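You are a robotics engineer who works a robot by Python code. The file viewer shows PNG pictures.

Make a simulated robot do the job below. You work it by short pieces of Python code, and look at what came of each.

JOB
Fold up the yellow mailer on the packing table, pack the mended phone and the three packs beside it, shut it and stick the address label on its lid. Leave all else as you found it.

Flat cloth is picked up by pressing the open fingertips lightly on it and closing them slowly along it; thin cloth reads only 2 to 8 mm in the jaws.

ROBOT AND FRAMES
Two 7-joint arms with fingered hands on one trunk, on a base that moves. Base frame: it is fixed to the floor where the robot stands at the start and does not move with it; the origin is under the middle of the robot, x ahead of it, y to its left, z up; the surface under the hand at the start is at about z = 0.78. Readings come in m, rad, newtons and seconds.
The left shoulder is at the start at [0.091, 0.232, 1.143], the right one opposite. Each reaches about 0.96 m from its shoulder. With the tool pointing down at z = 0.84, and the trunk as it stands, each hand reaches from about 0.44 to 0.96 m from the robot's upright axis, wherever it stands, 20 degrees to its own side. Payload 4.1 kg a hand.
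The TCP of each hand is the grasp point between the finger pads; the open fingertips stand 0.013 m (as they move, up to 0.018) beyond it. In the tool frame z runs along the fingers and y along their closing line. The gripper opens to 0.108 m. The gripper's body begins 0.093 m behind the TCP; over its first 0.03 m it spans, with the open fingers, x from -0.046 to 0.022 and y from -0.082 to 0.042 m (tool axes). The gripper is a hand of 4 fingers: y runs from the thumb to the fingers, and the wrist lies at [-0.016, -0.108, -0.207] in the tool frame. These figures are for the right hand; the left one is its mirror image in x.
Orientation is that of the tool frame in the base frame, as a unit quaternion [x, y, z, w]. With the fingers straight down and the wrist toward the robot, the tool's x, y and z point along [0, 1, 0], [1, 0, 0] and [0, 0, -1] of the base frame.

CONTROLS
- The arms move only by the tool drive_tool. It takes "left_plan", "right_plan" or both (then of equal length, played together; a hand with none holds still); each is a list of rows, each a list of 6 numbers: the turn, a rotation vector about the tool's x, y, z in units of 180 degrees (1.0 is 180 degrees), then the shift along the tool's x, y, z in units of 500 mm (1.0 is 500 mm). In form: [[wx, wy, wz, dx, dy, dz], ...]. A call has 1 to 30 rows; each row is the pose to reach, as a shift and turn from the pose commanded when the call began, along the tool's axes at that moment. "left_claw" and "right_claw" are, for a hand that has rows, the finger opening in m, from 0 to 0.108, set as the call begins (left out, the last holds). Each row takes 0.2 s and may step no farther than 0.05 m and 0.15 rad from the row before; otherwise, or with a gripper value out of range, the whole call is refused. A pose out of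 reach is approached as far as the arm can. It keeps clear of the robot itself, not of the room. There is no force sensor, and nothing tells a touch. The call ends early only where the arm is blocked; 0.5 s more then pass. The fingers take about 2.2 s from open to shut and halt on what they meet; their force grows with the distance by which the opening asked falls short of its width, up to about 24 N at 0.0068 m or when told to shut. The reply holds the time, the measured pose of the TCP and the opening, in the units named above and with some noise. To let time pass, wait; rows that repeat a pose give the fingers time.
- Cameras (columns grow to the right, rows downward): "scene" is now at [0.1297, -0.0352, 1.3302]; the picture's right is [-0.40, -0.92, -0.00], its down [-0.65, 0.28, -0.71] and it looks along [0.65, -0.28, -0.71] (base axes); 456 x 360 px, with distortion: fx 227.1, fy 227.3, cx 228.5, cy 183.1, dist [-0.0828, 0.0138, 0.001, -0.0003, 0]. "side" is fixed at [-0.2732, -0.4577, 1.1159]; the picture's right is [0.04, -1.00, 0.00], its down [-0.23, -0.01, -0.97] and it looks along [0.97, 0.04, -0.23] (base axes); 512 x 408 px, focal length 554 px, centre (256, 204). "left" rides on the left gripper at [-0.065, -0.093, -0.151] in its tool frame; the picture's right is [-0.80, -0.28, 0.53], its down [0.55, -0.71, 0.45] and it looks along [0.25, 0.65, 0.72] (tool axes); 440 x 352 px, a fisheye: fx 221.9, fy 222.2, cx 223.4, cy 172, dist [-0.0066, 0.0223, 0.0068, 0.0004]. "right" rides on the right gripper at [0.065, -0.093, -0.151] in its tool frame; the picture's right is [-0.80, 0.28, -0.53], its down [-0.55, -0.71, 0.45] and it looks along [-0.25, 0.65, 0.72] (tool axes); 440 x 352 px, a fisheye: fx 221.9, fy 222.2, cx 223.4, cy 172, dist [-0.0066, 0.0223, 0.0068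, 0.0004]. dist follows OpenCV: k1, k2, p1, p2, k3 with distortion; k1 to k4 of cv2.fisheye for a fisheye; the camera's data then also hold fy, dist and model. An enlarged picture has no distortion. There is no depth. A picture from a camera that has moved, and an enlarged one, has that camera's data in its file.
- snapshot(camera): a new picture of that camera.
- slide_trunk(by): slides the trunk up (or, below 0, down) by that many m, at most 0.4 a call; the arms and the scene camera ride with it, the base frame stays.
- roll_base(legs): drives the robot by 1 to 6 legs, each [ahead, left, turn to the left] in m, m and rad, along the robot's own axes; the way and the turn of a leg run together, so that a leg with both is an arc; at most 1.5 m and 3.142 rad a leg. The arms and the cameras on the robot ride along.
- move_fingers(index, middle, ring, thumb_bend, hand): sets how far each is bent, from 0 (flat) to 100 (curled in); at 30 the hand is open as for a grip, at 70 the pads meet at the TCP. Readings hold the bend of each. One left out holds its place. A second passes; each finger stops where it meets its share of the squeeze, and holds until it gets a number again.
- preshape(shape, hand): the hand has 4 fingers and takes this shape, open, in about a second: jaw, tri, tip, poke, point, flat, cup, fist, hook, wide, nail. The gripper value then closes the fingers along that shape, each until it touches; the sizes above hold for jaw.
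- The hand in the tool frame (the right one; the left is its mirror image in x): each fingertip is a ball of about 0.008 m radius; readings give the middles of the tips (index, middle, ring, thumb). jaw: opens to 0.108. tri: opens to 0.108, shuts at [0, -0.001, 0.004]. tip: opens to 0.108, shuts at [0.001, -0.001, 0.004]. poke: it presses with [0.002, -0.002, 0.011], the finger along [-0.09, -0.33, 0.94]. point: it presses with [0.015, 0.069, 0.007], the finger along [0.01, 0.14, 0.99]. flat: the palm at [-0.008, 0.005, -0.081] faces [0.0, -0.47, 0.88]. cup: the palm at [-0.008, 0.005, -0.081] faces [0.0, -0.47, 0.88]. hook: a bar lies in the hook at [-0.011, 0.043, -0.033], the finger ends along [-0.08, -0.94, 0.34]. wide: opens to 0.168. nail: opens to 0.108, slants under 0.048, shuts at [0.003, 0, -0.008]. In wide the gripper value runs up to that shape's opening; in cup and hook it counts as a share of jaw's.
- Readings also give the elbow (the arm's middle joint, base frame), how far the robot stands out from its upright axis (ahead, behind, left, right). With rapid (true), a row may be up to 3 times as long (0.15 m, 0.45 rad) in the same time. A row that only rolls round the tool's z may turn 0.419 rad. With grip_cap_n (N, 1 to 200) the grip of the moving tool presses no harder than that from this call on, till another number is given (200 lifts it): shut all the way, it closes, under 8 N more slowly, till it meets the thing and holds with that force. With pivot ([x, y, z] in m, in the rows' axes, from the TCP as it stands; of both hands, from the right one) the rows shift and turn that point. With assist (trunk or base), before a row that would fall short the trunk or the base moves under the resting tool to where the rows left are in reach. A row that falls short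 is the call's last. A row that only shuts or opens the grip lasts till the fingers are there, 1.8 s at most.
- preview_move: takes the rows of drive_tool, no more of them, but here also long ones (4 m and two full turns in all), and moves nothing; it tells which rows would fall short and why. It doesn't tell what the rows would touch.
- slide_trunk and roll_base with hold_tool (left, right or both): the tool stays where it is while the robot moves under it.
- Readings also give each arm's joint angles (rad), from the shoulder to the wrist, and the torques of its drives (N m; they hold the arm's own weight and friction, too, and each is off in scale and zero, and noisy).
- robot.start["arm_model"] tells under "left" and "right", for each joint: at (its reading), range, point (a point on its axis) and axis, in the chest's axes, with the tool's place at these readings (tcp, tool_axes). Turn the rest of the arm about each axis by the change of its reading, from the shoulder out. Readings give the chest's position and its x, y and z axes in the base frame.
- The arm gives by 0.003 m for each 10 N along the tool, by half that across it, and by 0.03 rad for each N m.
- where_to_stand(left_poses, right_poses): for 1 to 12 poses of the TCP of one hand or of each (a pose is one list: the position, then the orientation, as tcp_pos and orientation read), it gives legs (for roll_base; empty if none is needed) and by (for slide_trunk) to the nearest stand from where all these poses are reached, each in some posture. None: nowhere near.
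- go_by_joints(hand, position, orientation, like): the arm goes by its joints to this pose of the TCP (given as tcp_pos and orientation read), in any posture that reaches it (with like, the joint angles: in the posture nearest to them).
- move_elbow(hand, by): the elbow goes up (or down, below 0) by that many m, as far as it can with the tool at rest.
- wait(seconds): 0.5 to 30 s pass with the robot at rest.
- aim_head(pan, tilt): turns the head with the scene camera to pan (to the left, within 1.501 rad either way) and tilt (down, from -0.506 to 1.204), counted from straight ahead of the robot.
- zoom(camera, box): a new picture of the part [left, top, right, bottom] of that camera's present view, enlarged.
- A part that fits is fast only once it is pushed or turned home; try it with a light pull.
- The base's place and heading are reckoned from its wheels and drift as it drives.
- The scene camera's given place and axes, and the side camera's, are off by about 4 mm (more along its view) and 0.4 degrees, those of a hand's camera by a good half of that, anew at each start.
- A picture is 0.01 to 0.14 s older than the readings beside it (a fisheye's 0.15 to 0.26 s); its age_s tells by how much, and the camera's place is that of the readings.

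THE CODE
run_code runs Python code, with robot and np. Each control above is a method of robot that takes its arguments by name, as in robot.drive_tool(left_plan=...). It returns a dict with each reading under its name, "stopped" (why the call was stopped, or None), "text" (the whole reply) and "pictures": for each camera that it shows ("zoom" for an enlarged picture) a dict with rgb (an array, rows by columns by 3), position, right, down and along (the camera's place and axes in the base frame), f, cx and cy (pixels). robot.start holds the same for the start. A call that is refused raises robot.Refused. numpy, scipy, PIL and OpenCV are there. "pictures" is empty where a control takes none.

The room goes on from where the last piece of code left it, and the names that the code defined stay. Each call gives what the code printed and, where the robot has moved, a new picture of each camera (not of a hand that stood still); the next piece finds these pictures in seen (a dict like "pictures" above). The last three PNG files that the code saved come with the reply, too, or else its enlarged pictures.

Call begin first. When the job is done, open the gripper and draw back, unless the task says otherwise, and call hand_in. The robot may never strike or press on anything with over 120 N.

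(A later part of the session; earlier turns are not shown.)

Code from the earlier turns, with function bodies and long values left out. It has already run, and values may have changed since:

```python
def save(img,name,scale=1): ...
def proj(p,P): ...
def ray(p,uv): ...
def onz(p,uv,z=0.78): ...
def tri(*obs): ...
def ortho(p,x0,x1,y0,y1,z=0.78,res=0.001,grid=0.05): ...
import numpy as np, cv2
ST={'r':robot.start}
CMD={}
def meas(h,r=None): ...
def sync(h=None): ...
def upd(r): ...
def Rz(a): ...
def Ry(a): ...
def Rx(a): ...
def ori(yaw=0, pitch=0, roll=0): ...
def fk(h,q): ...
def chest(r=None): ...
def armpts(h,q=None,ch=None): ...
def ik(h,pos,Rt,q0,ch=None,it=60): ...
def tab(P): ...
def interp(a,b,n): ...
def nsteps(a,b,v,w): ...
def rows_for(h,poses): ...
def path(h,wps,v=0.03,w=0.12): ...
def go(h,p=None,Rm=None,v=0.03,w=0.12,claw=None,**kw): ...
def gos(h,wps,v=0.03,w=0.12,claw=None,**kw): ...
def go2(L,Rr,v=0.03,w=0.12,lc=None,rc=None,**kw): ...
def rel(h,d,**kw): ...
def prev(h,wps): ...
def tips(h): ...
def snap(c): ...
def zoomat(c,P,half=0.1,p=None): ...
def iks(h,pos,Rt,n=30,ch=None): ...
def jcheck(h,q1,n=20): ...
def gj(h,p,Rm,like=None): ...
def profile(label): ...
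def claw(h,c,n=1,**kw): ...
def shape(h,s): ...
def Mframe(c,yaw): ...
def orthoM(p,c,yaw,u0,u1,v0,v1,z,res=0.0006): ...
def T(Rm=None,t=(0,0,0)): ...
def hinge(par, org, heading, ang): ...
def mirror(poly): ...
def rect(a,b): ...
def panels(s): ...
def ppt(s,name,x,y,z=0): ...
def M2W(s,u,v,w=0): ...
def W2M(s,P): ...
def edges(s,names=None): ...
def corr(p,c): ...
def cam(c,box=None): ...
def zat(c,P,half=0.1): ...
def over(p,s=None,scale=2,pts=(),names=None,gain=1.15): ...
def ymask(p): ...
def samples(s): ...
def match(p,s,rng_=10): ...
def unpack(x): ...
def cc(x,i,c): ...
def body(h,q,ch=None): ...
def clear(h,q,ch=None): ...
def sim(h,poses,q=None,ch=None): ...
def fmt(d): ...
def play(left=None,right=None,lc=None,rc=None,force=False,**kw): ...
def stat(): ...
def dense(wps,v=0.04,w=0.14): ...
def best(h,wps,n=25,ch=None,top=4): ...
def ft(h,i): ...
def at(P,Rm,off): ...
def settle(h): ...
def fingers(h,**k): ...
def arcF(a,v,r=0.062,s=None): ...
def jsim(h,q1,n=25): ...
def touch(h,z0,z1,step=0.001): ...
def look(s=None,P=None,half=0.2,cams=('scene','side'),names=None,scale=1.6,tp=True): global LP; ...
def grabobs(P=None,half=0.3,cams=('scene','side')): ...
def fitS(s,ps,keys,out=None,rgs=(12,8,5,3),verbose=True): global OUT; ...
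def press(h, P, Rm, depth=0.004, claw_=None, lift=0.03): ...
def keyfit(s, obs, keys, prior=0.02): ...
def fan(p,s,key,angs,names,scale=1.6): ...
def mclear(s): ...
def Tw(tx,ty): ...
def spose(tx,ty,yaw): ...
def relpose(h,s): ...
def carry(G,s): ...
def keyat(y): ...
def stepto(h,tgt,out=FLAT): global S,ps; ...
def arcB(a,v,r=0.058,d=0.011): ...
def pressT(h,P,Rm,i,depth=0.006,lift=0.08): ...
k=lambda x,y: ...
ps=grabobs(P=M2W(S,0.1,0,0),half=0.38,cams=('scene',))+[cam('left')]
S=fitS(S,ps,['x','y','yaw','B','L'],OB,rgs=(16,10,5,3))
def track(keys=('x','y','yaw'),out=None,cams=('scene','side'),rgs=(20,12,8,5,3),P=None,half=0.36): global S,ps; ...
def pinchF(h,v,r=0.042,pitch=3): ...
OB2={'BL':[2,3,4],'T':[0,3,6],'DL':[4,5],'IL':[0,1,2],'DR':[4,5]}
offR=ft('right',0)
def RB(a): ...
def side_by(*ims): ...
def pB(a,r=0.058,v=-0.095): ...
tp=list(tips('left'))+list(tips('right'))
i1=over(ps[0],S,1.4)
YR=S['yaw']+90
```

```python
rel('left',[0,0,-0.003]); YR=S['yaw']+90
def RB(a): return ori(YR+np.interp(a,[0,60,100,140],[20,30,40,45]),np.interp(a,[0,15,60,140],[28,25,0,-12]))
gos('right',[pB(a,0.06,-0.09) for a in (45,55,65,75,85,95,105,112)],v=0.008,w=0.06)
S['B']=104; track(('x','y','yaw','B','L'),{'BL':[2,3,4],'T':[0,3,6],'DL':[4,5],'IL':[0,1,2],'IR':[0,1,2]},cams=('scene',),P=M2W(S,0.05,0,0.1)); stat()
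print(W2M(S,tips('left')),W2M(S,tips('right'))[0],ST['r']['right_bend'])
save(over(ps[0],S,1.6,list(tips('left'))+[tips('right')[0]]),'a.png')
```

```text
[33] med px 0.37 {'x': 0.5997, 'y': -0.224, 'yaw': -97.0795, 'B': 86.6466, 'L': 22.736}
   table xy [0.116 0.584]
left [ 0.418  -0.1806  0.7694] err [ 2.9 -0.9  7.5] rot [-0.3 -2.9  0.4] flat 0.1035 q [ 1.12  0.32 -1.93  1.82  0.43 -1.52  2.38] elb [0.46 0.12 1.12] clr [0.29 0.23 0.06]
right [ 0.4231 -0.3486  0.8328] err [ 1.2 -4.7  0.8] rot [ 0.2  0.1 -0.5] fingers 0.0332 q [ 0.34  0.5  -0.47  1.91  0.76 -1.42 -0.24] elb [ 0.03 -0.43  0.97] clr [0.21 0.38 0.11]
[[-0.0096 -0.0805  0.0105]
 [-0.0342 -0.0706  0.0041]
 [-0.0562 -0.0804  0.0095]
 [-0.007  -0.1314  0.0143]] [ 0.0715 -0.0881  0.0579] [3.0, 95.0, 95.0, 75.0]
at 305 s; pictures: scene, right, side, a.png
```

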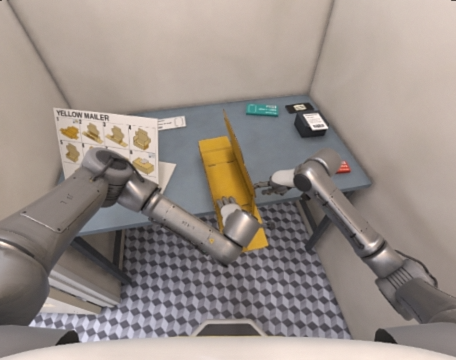

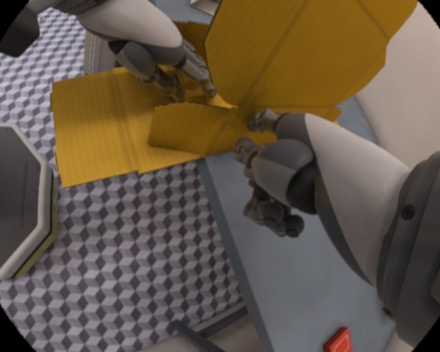

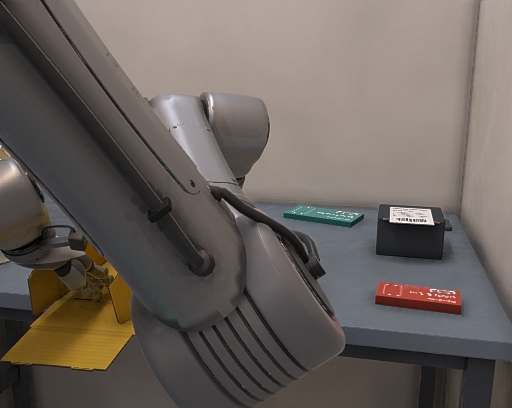

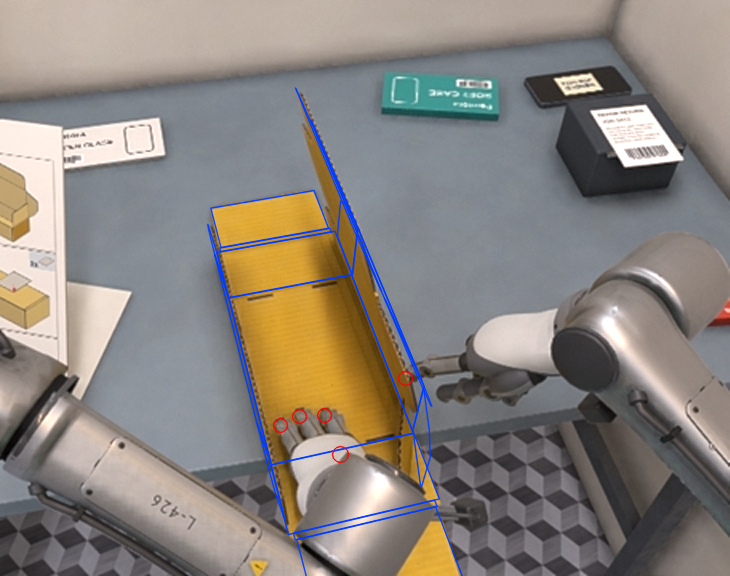

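```python
gos('right',[pB(a,0.06,-0.09) for a in (120,130,140)],v=0.008,w=0.06)
S['B']=130;S['L']=0; track(('x','y','yaw','B'),{'T':[0,3,6],'DL':[4,5],'IL':[0,1,2],'IR':[0,1,2]},cams=('scene',),P=M2W(S,0.0,0,0.1),rgs=(30,20,12,6,3)); stat()
print(W2M(S,tips('left')),W2M(S,tips('right'))[0],ST['r']['right_bend'])
save(side_by(over(ps[0],S,1.5,list(tips('left'))+[tips('right')[0]]),over(cam('left'),S,1.5),),'a.png')
```

```text
[36] med px 0.38 {'x': 0.5922, 'y': -0.2223, 'yaw': -97.3021, 'B': 127.4924}
   table xy [0.109 0.585]
left [ 0.4182 -0.1808  0.7696] err [ 3.1 -1.1  7.7] rot [-0.2 -3.   0.4] flat 0.1035 q [ 1.12  0.32 -1.93  1.82  0.43 -1.52  2.38] elb [0.46 0.12 1.12] clr [0.29 0.23 0.06]
right [ 0.4306 -0.33    0.8293] err [ 1.7 -5.   2.2] rot [ 0.4 -0.5 -0.5] fingers 0.0335 q [ 0.39  0.48 -0.54  1.88  0.75 -1.47 -0.24] elb [ 0.06 -0.43  0.98] clr [0.22 0.35 0.11]
[[-0.0083 -0.0727  0.0108]
 [-0.033  -0.0629  0.0045]
 [-0.0549 -0.0728  0.0099]
 [-0.0055 -0.1236  0.0146]] [ 0.0487 -0.0784  0.0483] [3.0, 95.0, 95.0, 75.0]
at 307 s; pictures: scene, right, side, a.png
```

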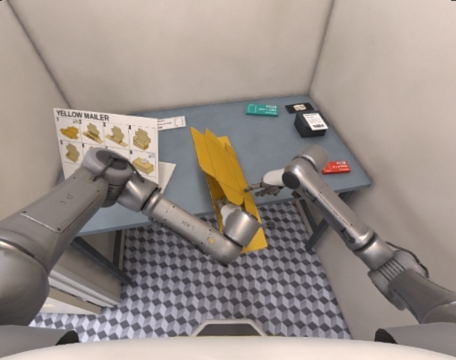

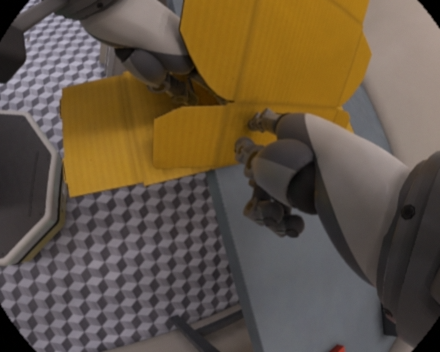

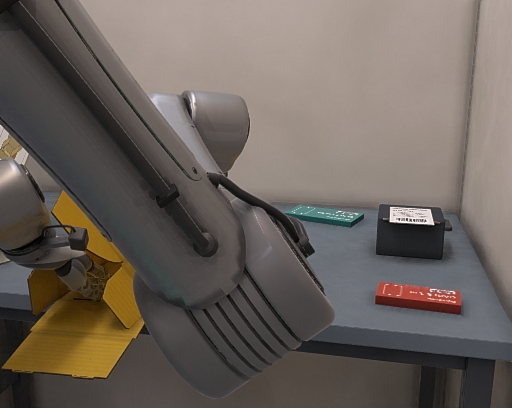

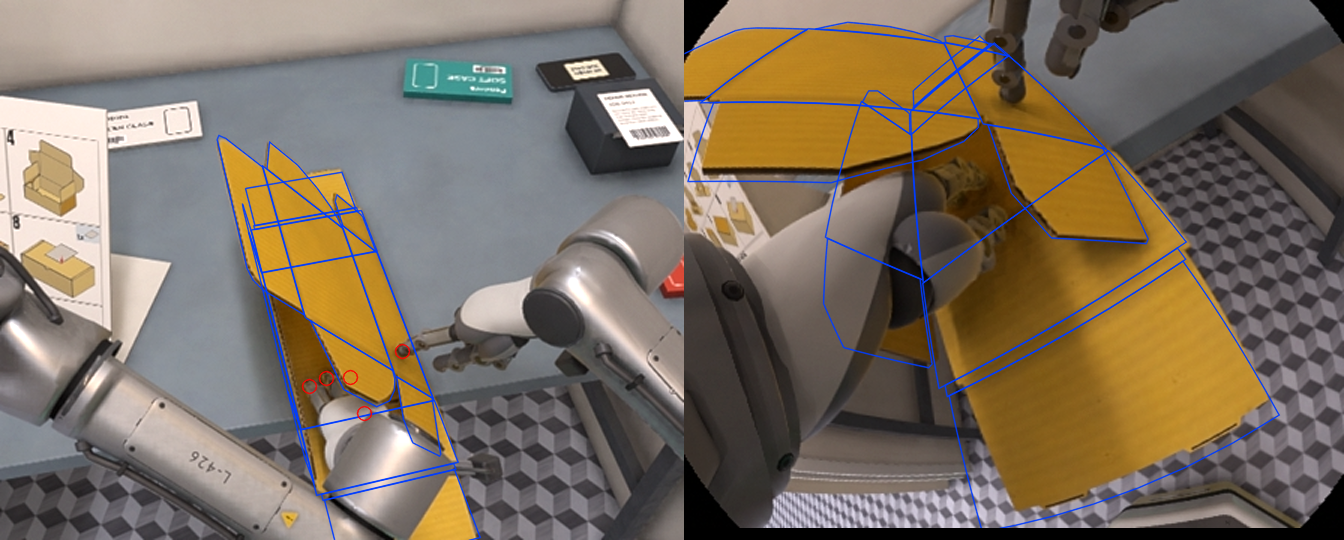

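```python
gos('right',[at(arcB(a,-0.083,0.06),RB(a),offR) for a in (147,154)],v=0.006,w=0.06)
S['B']=140; track(('x','y','yaw','B'),{'T':[0,3,6],'DL':[4,5],'IL':[0,1,2],'IR':[0,1,2]},cams=('scene',),P=M2W(S,0.0,0,0.1),rgs=(30,20,12,6,3))
i1=over(cam('left'),S,1.3)
gos('right',[at(arcB(a,-0.083,0.06),RB(a),offR) for a in (140,125,110,95,80,70)],v=0.01,w=0.06)
S['B']=88; track(('x','y','yaw','B'),{'T':[0,3,6],'DL':[4,5],'IL':[0,1,2],'IR':[0,1,2]},cams=('scene',),P=M2W(S,0.0,0,0.1),rgs=(30,20,12,6,3)); stat()
save(side_by(i1,over(ps[0],S,1.5)),'a.png')
```

```text
[46] med px 0.41 {'x': 0.597, 'y': -0.2221, 'yaw': -96.5759, 'B': 137.0483}
   table xy [0.113 0.586]
[52] med px 0.27 {'x': 0.5993, 'y': -0.2221, 'yaw': -96.553, 'B': 93.9275}
   table xy [0.116 0.586]
left [ 0.4173 -0.1805  0.7685] err [ 2.2 -0.8  6.6] rot [-0.2 -3.   0.7] flat 0.1035 q [ 1.12  0.32 -1.93  1.83  0.43 -1.52  2.38] elb [0.47 0.12 1.12] clr [0.29 0.23 0.07]
right [ 0.4135 -0.3773  0.814 ] err [ 0.4 -2.8  0.8] rot [ 0.  -0.2  0.2] fingers 0.0354 q [ 0.22  0.5  -0.38  1.92  0.71 -1.27 -0.23] elb [-0.01 -0.42  0.96] clr [0.21 0.42 0.1 ]
at 310 s; pictures: scene, right, side, a.png
```

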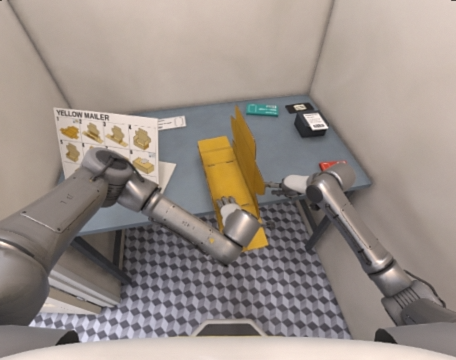

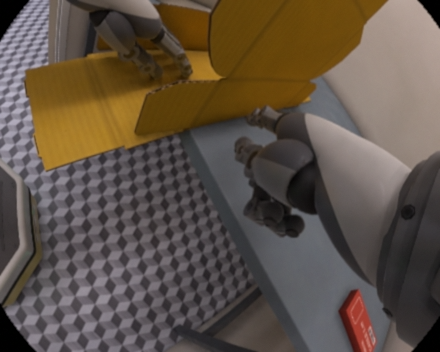

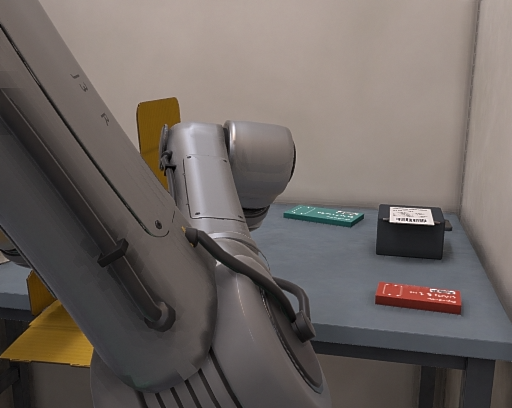

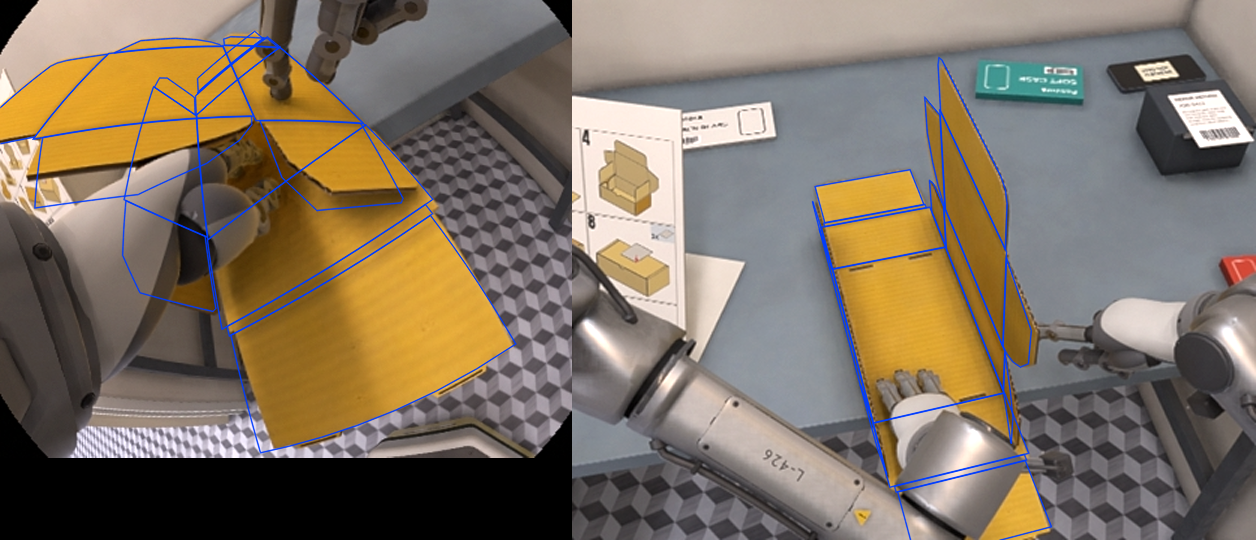

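```python
rel('right',[-0.04,-0.06,0.03])
gos('left',[(CMD['left'][0]+[0,0,0.03],None),(CMD['left'][0]+[-0.06,0.03,0.13],None)]); shape('left','jaw')
go('left',[0.40,-0.13,0.90],ori(-25)); upd(robot.wait(seconds=2))
OB3={'T':[0,3,6],'DL':[4,5],'IL':[0,1,2],'IR':[0,1,2],'DR':[4,5]}
track(('x','y','yaw','B','DR'),OB3,cams=('scene','left'),P=M2W(S,0.0,0,0.1),rgs=(12,6,3)); stat()
S['F']=85;S['BR']=10
pl_=cam('left',[160,0,440,260]); pr_=cam('right',[0,0,300,240])
save(over(ps[0],S,1.6),'a.png'); save(side_by(over(pl_,S,1.6),over(pr_,S,1.6)),'b.png')
```

```text
[63, 37] med px 0.50 {'x': 0.5826, 'y': -0.2232, 'yaw': -95.6081, 'B': 93.6805, 'DR': -5.6926}
   table xy [0.099 0.582]
left [ 0.3994 -0.1317  0.9016] err [-0.6 -1.7  1.6] rot [ 0.1 -0.2  0.2] jaw 0.1069 q [ 1.31  0.58 -1.93  2.31  0.37 -1.54  2.2 ] elb [0.51 0.18 1.22] clr [0.23 0.27 0.19]
right [ 0.374  -0.4361  0.8437] err [ 0.9 -1.6  0.5] rot [ 0.2 -0.1  0.1] fingers 0.0354 q [ 0.16  0.64 -0.26  2.    0.87 -1.3  -0.28] elb [-0.05 -0.46  0.98] clr [0.17 0.49 0.13]
at 317 s; pictures: scene, right, left, side, a.png, b.png
```

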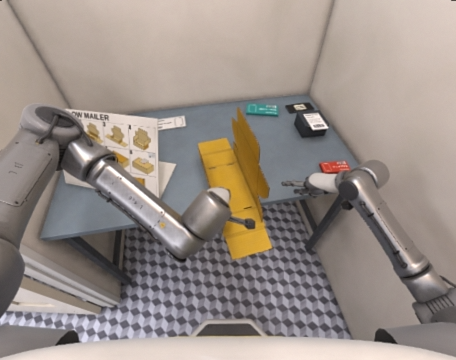

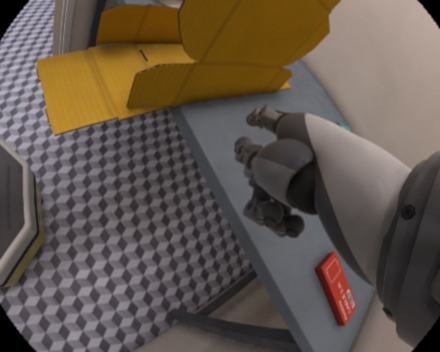

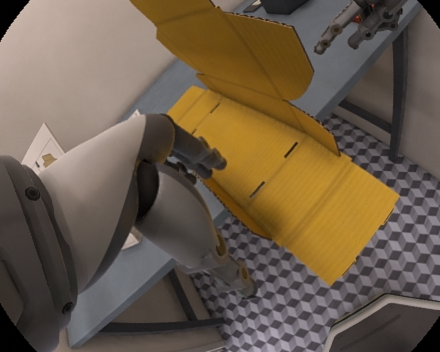

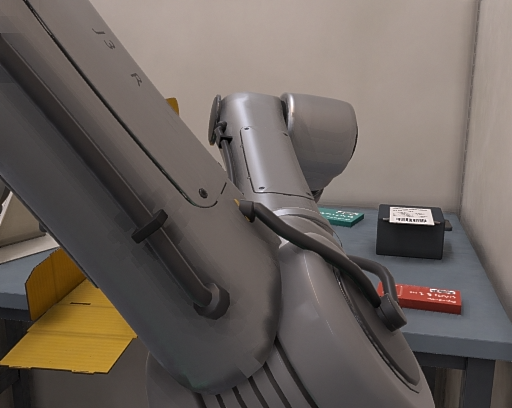

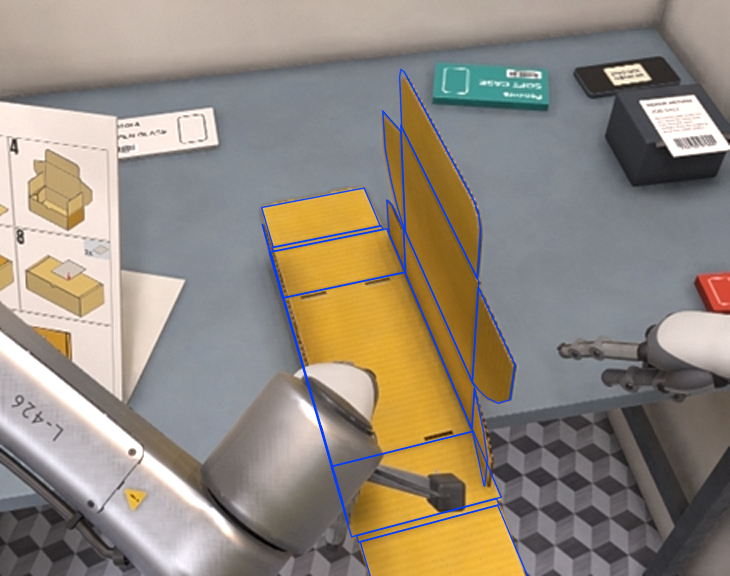

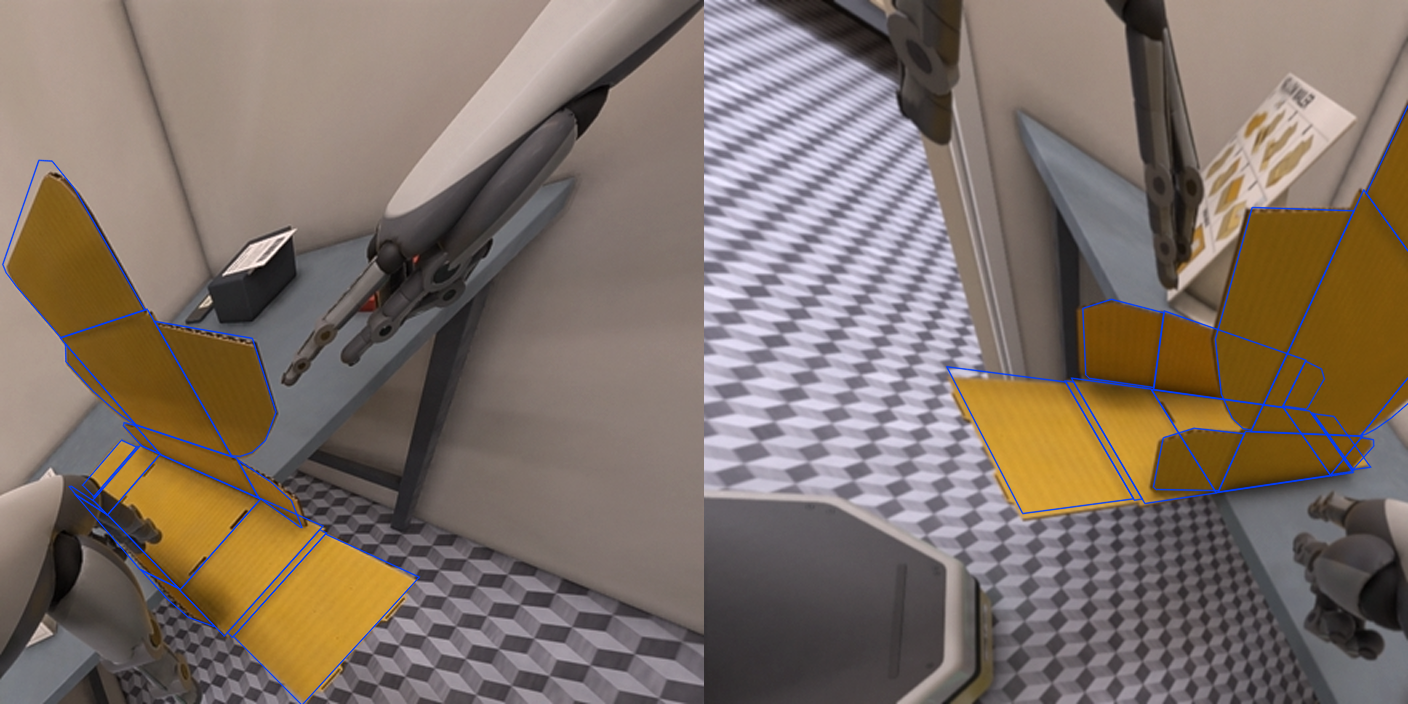

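```python
S['F']=88; YR=S['yaw']+90
press('left',M2W(S,-0.005,0.02),ori(YR-25),0.008,0.09,lift=0.11)
def arcE(name,a,r=0.055,y=0.0,d=0.011):
    s=dict(S); s[name]=a; return ppt(s,name,r,y,-d)
offR=ft('right',0)
def RE(a): return ori(YR+np.interp(a,[0,90,140],[35,20,5]),14)
gos('right',[at(arcE('BR',-25),RE(0),offR)],v=0.02); settle('right')
gos('right',[at(arcE('BR',a),RE(a),offR) for a in range(-10,101,10)],v=0.01,w=0.06)
S['BR']=95; i1=over(cam('left',[200,60,440,252]),S,1.3,[tips('right')[0]]); stat()
save(side_by(i1,over(zat('scene',M2W(S,0.03,-0.1,0.04),0.15),S,1.5,[tips('right')[0]])),'a.png')
```

```text
left press err [-0.6 -2.1  5.9] tipz [0.7906 0.7915 0.7939 0.7916]
left [ 0.6045 -0.2228  0.7955] err [ 1.5 -2.6  6.6] rot [-0.4 -0.1  0.2] jaw 0.083 q [ 1.24  0.45 -1.89  1.44  0.46 -0.84  1.8 ] elb [0.49 0.14 1.18] clr [0.27 0.16 0.08]
right [ 0.3781 -0.2606  0.7682] err [ 2.5 -2.1 -0.9] rot [ 0.3 -0.3 -0.2] fingers 0.0355 q [-0.16  0.16 -0.43  2.01  0.23 -0.92 -0.18] elb [-0.11 -0.26  0.91] clr [0.36 0.37 0.1 ]
at 331 s; pictures: scene, right, left, side, a.png
```

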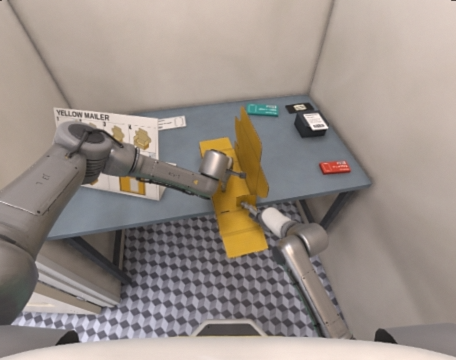

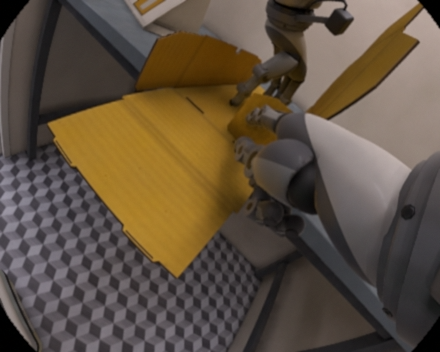

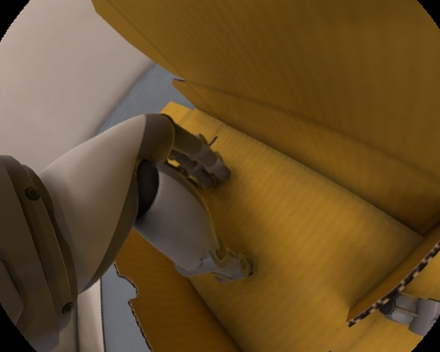

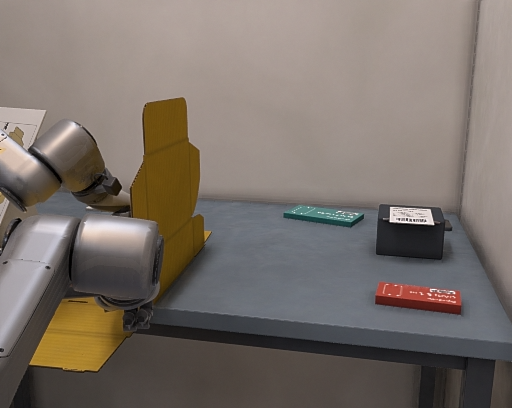

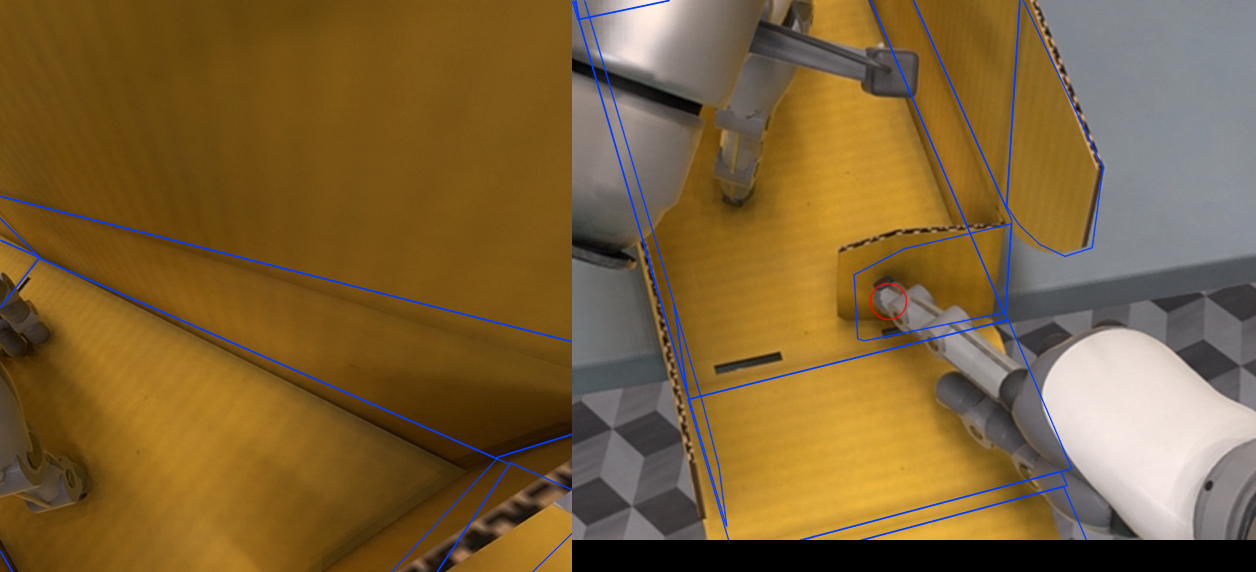

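```python
track(('x','y','yaw','B'),OB3,cams=('scene',),P=M2W(S,0.0,0,0.1),rgs=(12,6,3))
gos('right',[at(arcE('BR',a),RE(a),offR) for a in (110,120,130,139)],v=0.008,w=0.06)
def fanE(p,name,angs,scale=1.5,idx=(4,)):
    im=over(p,S,scale,names=['base','B','F'])
    for a in angs:
        t=dict(S); t[name]=a; sg=1 if name in('FL','BR') else -1
        uv=(proj(p,np.array([ppt(t,name,0,sg*0.0355),ppt(t,name,0.047,sg*0.0325),ppt(t,name,0.069,sg*0.02)]))+0.5)*scale-0.5
        cv2.polylines(im,[(uv*16).astype(np.int32)],False,(255,0,0),1,cv2.LINE_AA,4); cv2.putText(im,str(a),(int(uv[2,0])-12,int(uv[2,1])),0,0.35,(255,0,0),1)
    return im
i1=fanE(zat('scene',M2W(S,0.03,-0.1,0.04),0.12),'BR',range(110,170,15))
gos('right',[at(arcE('BR',a),RE(a),offR) for a in (125,110,95,80,60)],v=0.01,w=0.06)
track(('x','y','yaw','B'),OB3,cams=('scene',),P=M2W(S,0.0,0,0.1),rgs=(12,6,3))
save(side_by(i1,fanE(zat('scene',M2W(S,0.03,-0.1,0.04),0.12),'BR',range(60,121,15))),'a.png')
```

```text
[65] med px 0.36 {'x': 0.5885, 'y': -0.221, 'yaw': -97.8077, 'B': 90.908}
   table xy [0.105 0.585]
[28] med px 0.33 {'x': 0.5905, 'y': -0.2217, 'yaw': -97.7908, 'B': 88.3436}
   table xy [0.107 0.585]
at 335 s; pictures: scene, right, left, side, a.png
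```

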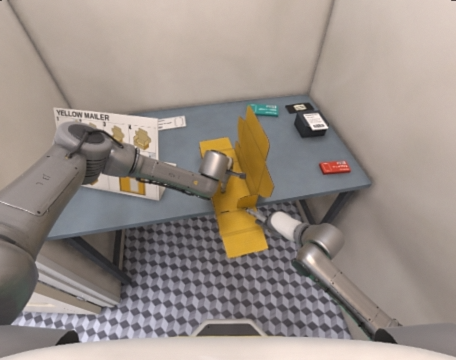

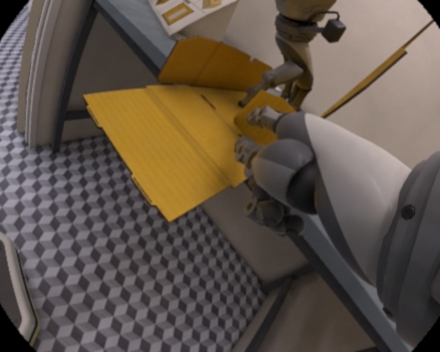

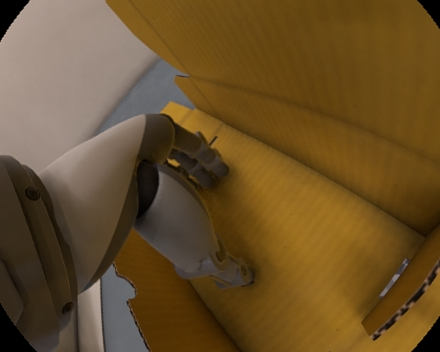

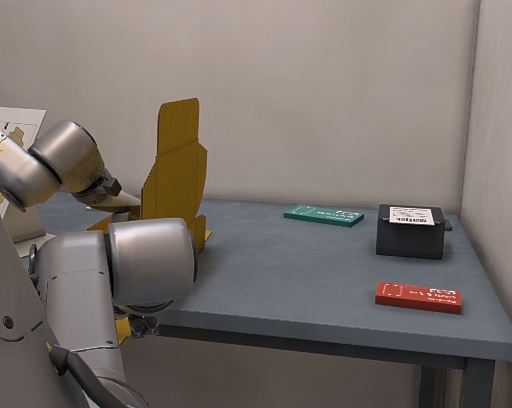

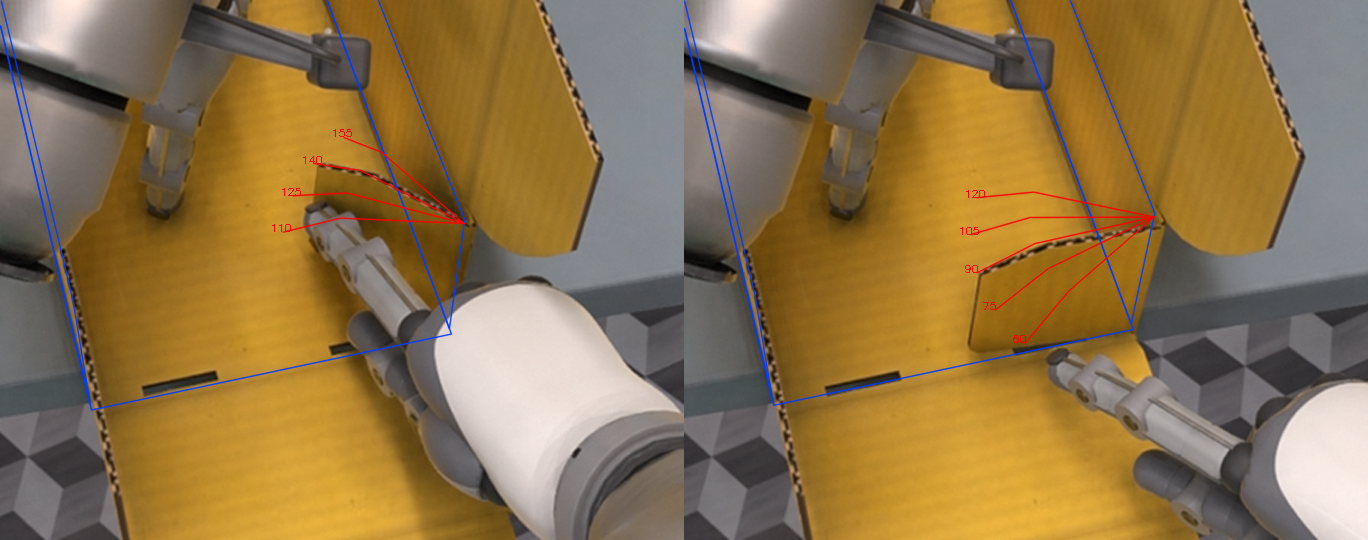

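```python
S['BR']=91; YR=S['yaw']+90; RF=ori(YR+10,14)
w=[at(M2W(S,0.03,-0.215,0.04),RF,offR),at(M2W(S,-0.105,-0.215,0.04),RF,offR),at(arcE('FR',-18,0.058),RF,offR)]
print(prev('right',w+[at(arcE('FR',a),RF,offR) for a in range(0,141,20)])[:300]); print(fmt(sim('right',path('right',w))))
gos('right',w,v=0.02); settle('right')
gos('right',[at(arcE('FR',a,0.056 if a<50 else 0.053),RF,offR) for a in range(-10,101,10)],v=0.01,w=0.06)
track(('x','y','yaw','B'),OB3,cams=('scene',),P=M2W(S,0.0,0,0.1),rgs=(12,6,3)); stat()
save(fanE(zat('scene',M2W(S,-0.02,-0.1,0.04),0.12),'FR',range(70,131,15)),'a.png')
```

```text
every row is in reach
right fingertips at the last pose, as now bent (base frame): [[0.518, -0.179, 0.824], [0.4, -0.206, 0.822], [0.396, -0.223, 0.827], [0.467, -0.18, 0.816]]
err 0.000 lim 0.295 wall 0.275 board 0.301 table 0.135 q [-0.39 -0.11 -0.72  1.95 -0.4  -0.82  0.12]
[64] med px 0.38 {'x': 0.5881, 'y': -0.221, 'yaw': -97.797, 'B': 86.3816}
   table xy [0.104 0.585]
left [ 0.6043 -0.2226  0.795 ] err [ 1.3 -2.4  6.1] rot [-0.4 -0.1  0.2] jaw 0.0876 q [ 1.24  0.45 -1.89  1.44  0.46 -0.84  1.8 ] elb [0.49 0.14 1.18] clr [0.27 0.16 0.08]
right [ 0.3847 -0.2014  0.7733] err [ 0.  -2.1 -1.3] rot [-0.  -0.2 -0. ] fingers 0.035 q [-0.02  0.37 -0.87  1.95 -0.29 -0.89  0.67] elb [-0.09 -0.34  0.92] clr [0.29 0.33 0.1 ]
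at 343 s; pictures: scene, right, side, a.png
```

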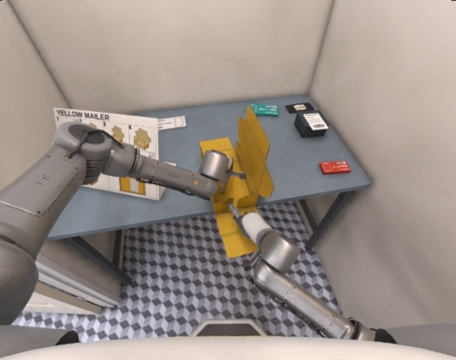

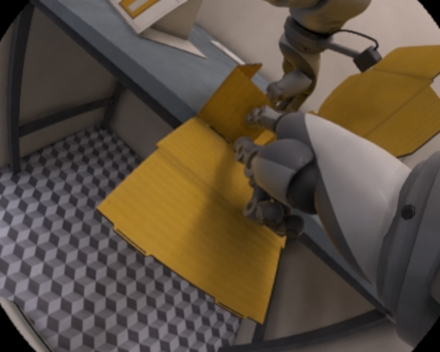

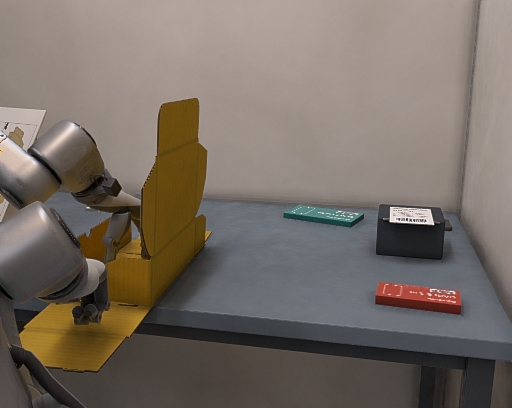

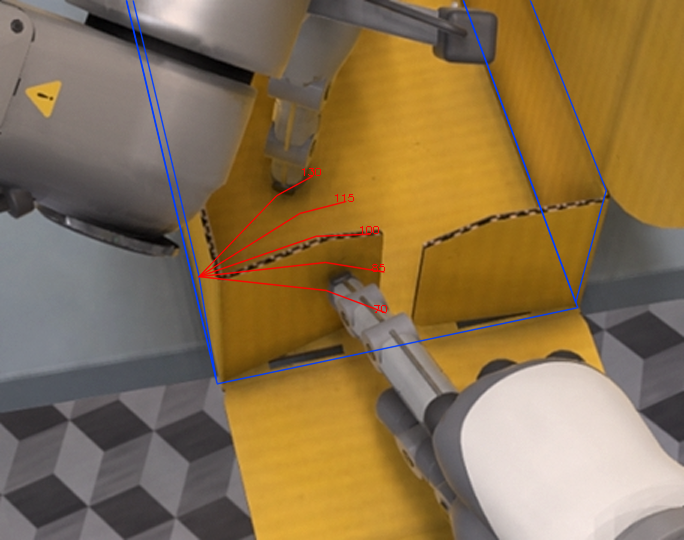

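```python
S['F']=90
gos('right',[at(arcE('FR',a,0.053),RF,offR) for a in (110,120,130,139)],v=0.008,w=0.06)
i1=fanE(zat('scene',M2W(S,-0.02,-0.1,0.04),0.12),'FR',range(110,170,15))
gos('right',[at(arcE('FR',a,0.053),RF,offR) for a in (125,110,95,80,65)]+[at(M2W(S,-0.01,-0.2,0.06),RF,offR)],v=0.01,w=0.06)
track(('x','y','yaw','B'),OB3,cams=('scene',),P=M2W(S,0.0,0,0.1),rgs=(12,6,3))
save(side_by(i1,fanE(zat('scene',M2W(S,-0.02,-0.1,0.04),0.12),'FR',range(60,121,15))),'a.png')
```

```text
[62] med px 0.38 {'x': 0.5881, 'y': -0.2213, 'yaw': -97.7543, 'B': 86.4185}
   table xy [0.105 0.585]
at 348 s; pictures: scene, right, side, a.png
```

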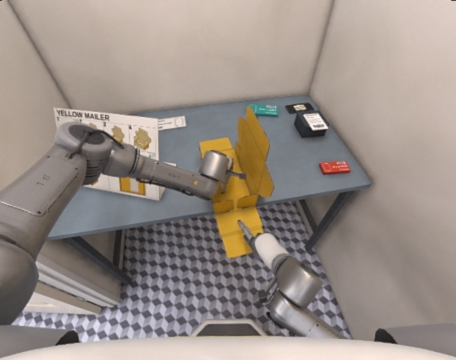

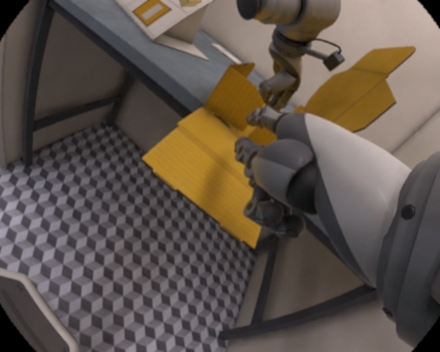

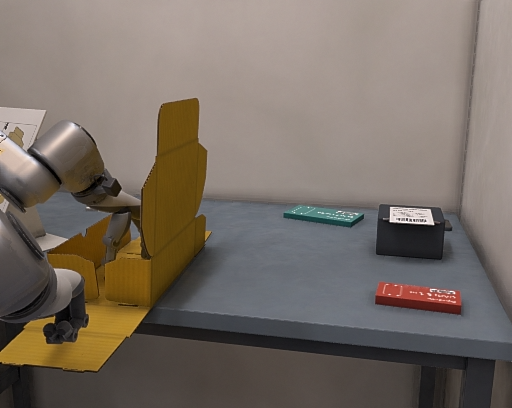

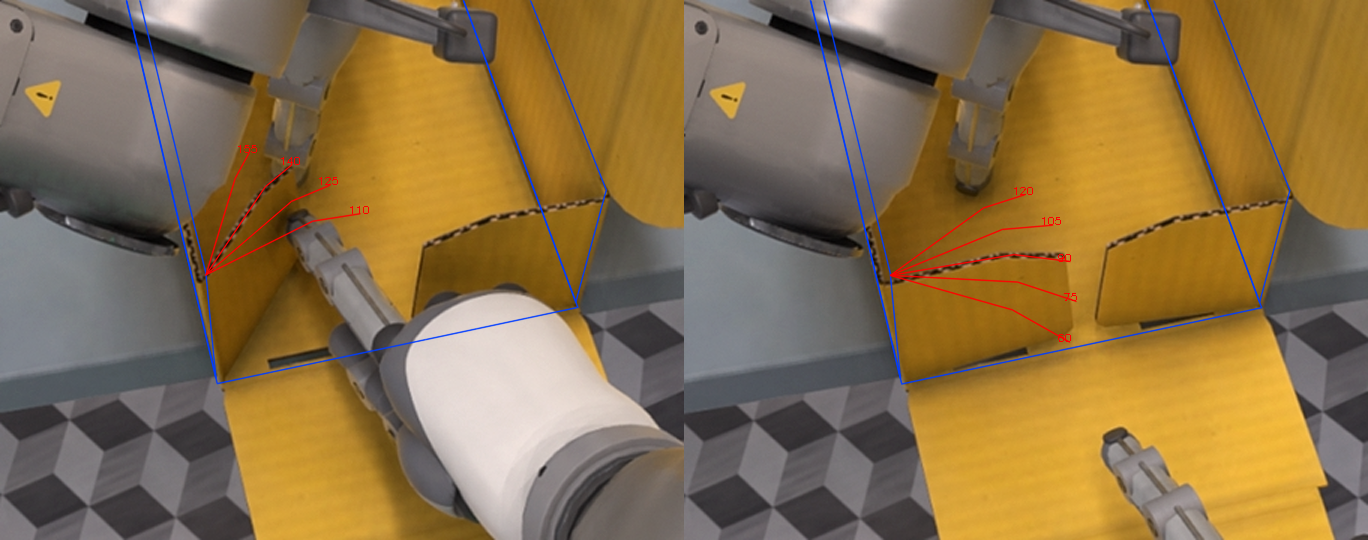

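```python
S.update(FR=92,F=87)
gos('right',[at(M2W(S,0.14,-0.24,0.07),ori(YR+35,14),offR)],v=0.025)
rel('left',[0,0,0.02],v=0.01)
press('left',M2W(S,-0.008,0.068),ori(YR-72),0.009,0.05,lift=0.03); stat()
track(('x','y','yaw','B'),OB3,cams=('scene',),P=M2W(S,0.0,0,0.1),rgs=(12,6,3)); YR=S['yaw']+90
def arcS(name,a,r=0.06,u=0.0,d=0.011,**kw):
    s=dict(S); s.update(kw); s['S'+name[1]]=a; sg=1 if name[1]=='R' else -1
    return ppt(s,name,r,sg*u,-d)
def RS(a): return ori(YR+np.interp(a,[0,90],[62,50]),np.interp(a,[0,30,90],[33,28,12]))
w=[at(M2W(S,0.13,-0.21,0.03),RS(0),offR),at(M2W(S,0.12,-0.195,-0.03),RS(0),offR),at(M2W(S,0.03,-0.177,-0.027),RS(0),offR)]
print(W2M(S,arcS('SR',0,u=0.03)),fmt(sim('right',path('right',w+[at(arcS('SR',a,u=0.03),RS(a),offR) for a in range(0,91,15)]))))
gos('right',w[:2],v=0.02); settle('right'); gos('right',w[2:],v=0.015); stat()
save(over(zat('scene',M2W(S,0.02,-0.1,0.04),0.22),S,1.5,list(tips('right'))),'a.png')
```

```text
left press err [ 1.2 -1.1  7.8] tipz [0.7913 0.7918 0.7945 0.793 ]
left [ 0.6578 -0.2236  0.7957] err [ 1.2 -1.1  7.8] rot [-0.1 -0.5 -0.1] jaw 0.0511 q [ 1.42  0.36 -2.36  1.02  0.69  0.22  1.23] elb [0.49 0.09 1.22] clr [0.3  0.05 0.08]
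right [ 0.2509 -0.3796  0.8021] err [-2.1  1.6 -1.7] rot [-0.2 -0.4 -0.5] fingers 0.0355 q [-0.02  1.22 -0.92  2.11  0.2  -0.2   0.53] elb [-0.17 -0.56  1.13] clr [0.06 0.55 0.2 ]
[59] med px 0.44 {'x': 0.5873, 'y': -0.2213, 'yaw': -97.7781, 'B': 86.524}
   table xy [0.104 0.585]
[ 0.03   -0.1772 -0.011 ] err 0.000 lim 0.521 wall 0.047 board 0.392 table 0.063 q [ 0.76  1.05 -1.58  1.87  0.32 -0.13  0.66]
left [ 0.6583 -0.2238  0.7958] err [ 1.7 -1.3  7.9] rot [-0.1 -0.2 -0.2] jaw 0.0497 q [ 1.42  0.36 -2.35  1.03  0.69  0.22  1.23] elb [0.5  0.1  1.23] clr [0.3  0.05 0.08]
right [ 0.3757 -0.2948  0.679 ] err [ 0.8 -1.7  0.2] rot [-0.1  0.1 -0. ] fingers 0.0355 q [ 0.52  0.78 -1.52  1.24  0.22  0.64  0.45] elb [ 0.03 -0.51  1.04] clr [0.14 0.42 0.06]
at 363 s; pictures: scene, right, left, side, a.png
```

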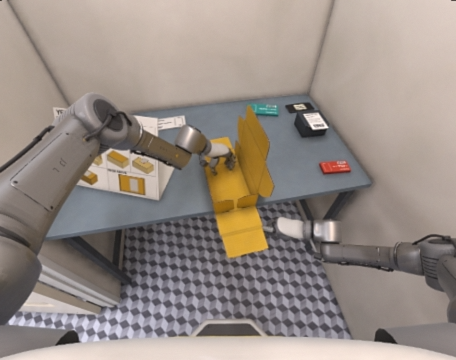

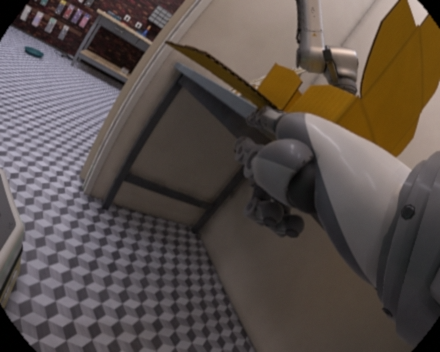

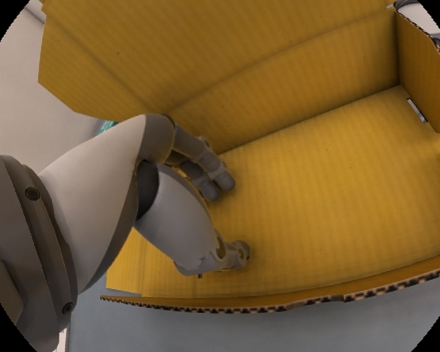

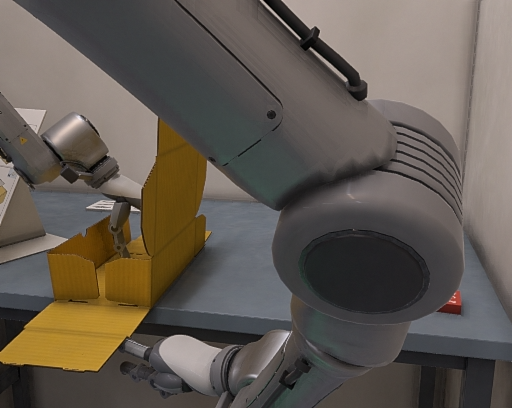

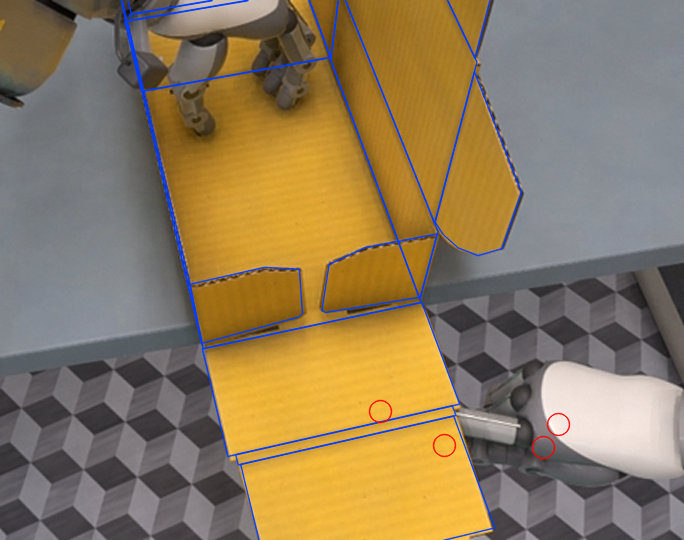

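```python
gos('right',[at(arcS('SR',a,u=0.03),RS(a),offR) for a in range(0,91,10)],v=0.01,w=0.06)
S['SR']=88; stat(); print(W2M(S,tips('right'))[0])
track(('x','y','yaw','B','SR'),OB3,cams=('scene',),P=M2W(S,0.0,0,0.1),rgs=(12,6,3))
save(side_by(over(zat('scene',M2W(S,0.0,-0.08,0.08),0.18),S,1.5,[tips('right')[0]]),over(zat('side',M2W(S,0.0,-0.1,0.08),0.14),S,1.3)),'a.png')
```

```text
left [ 0.6571 -0.2244  0.7976] err [ 0.5 -1.9  9.7] rot [ 0.  -0.2 -0.3] jaw 0.0512 q [ 1.42  0.36 -2.35  1.03  0.69  0.22  1.23] elb [0.5  0.1  1.23] clr [0.3  0.05 0.08]
right [ 0.392  -0.3062  0.7963] err [-1.1  0.8 -0.8] rot [ 0.   0.2 -0. ] fingers 0.0345 q [ 0.76  1.04 -1.58  1.87  0.27 -0.14  0.7 ] elb [ 0.05 -0.58  1.15] clr [0.08 0.39 0.1 ]
[ 0.0293 -0.1318  0.0579]
[51] med px 0.31 {'x': 0.5878, 'y': -0.2211, 'yaw': -97.9519, 'B': 86.564, 'SR': 140.1953}
   table xy [0.104 0.585]
at 367 s; pictures: scene, right, side, a.png
```

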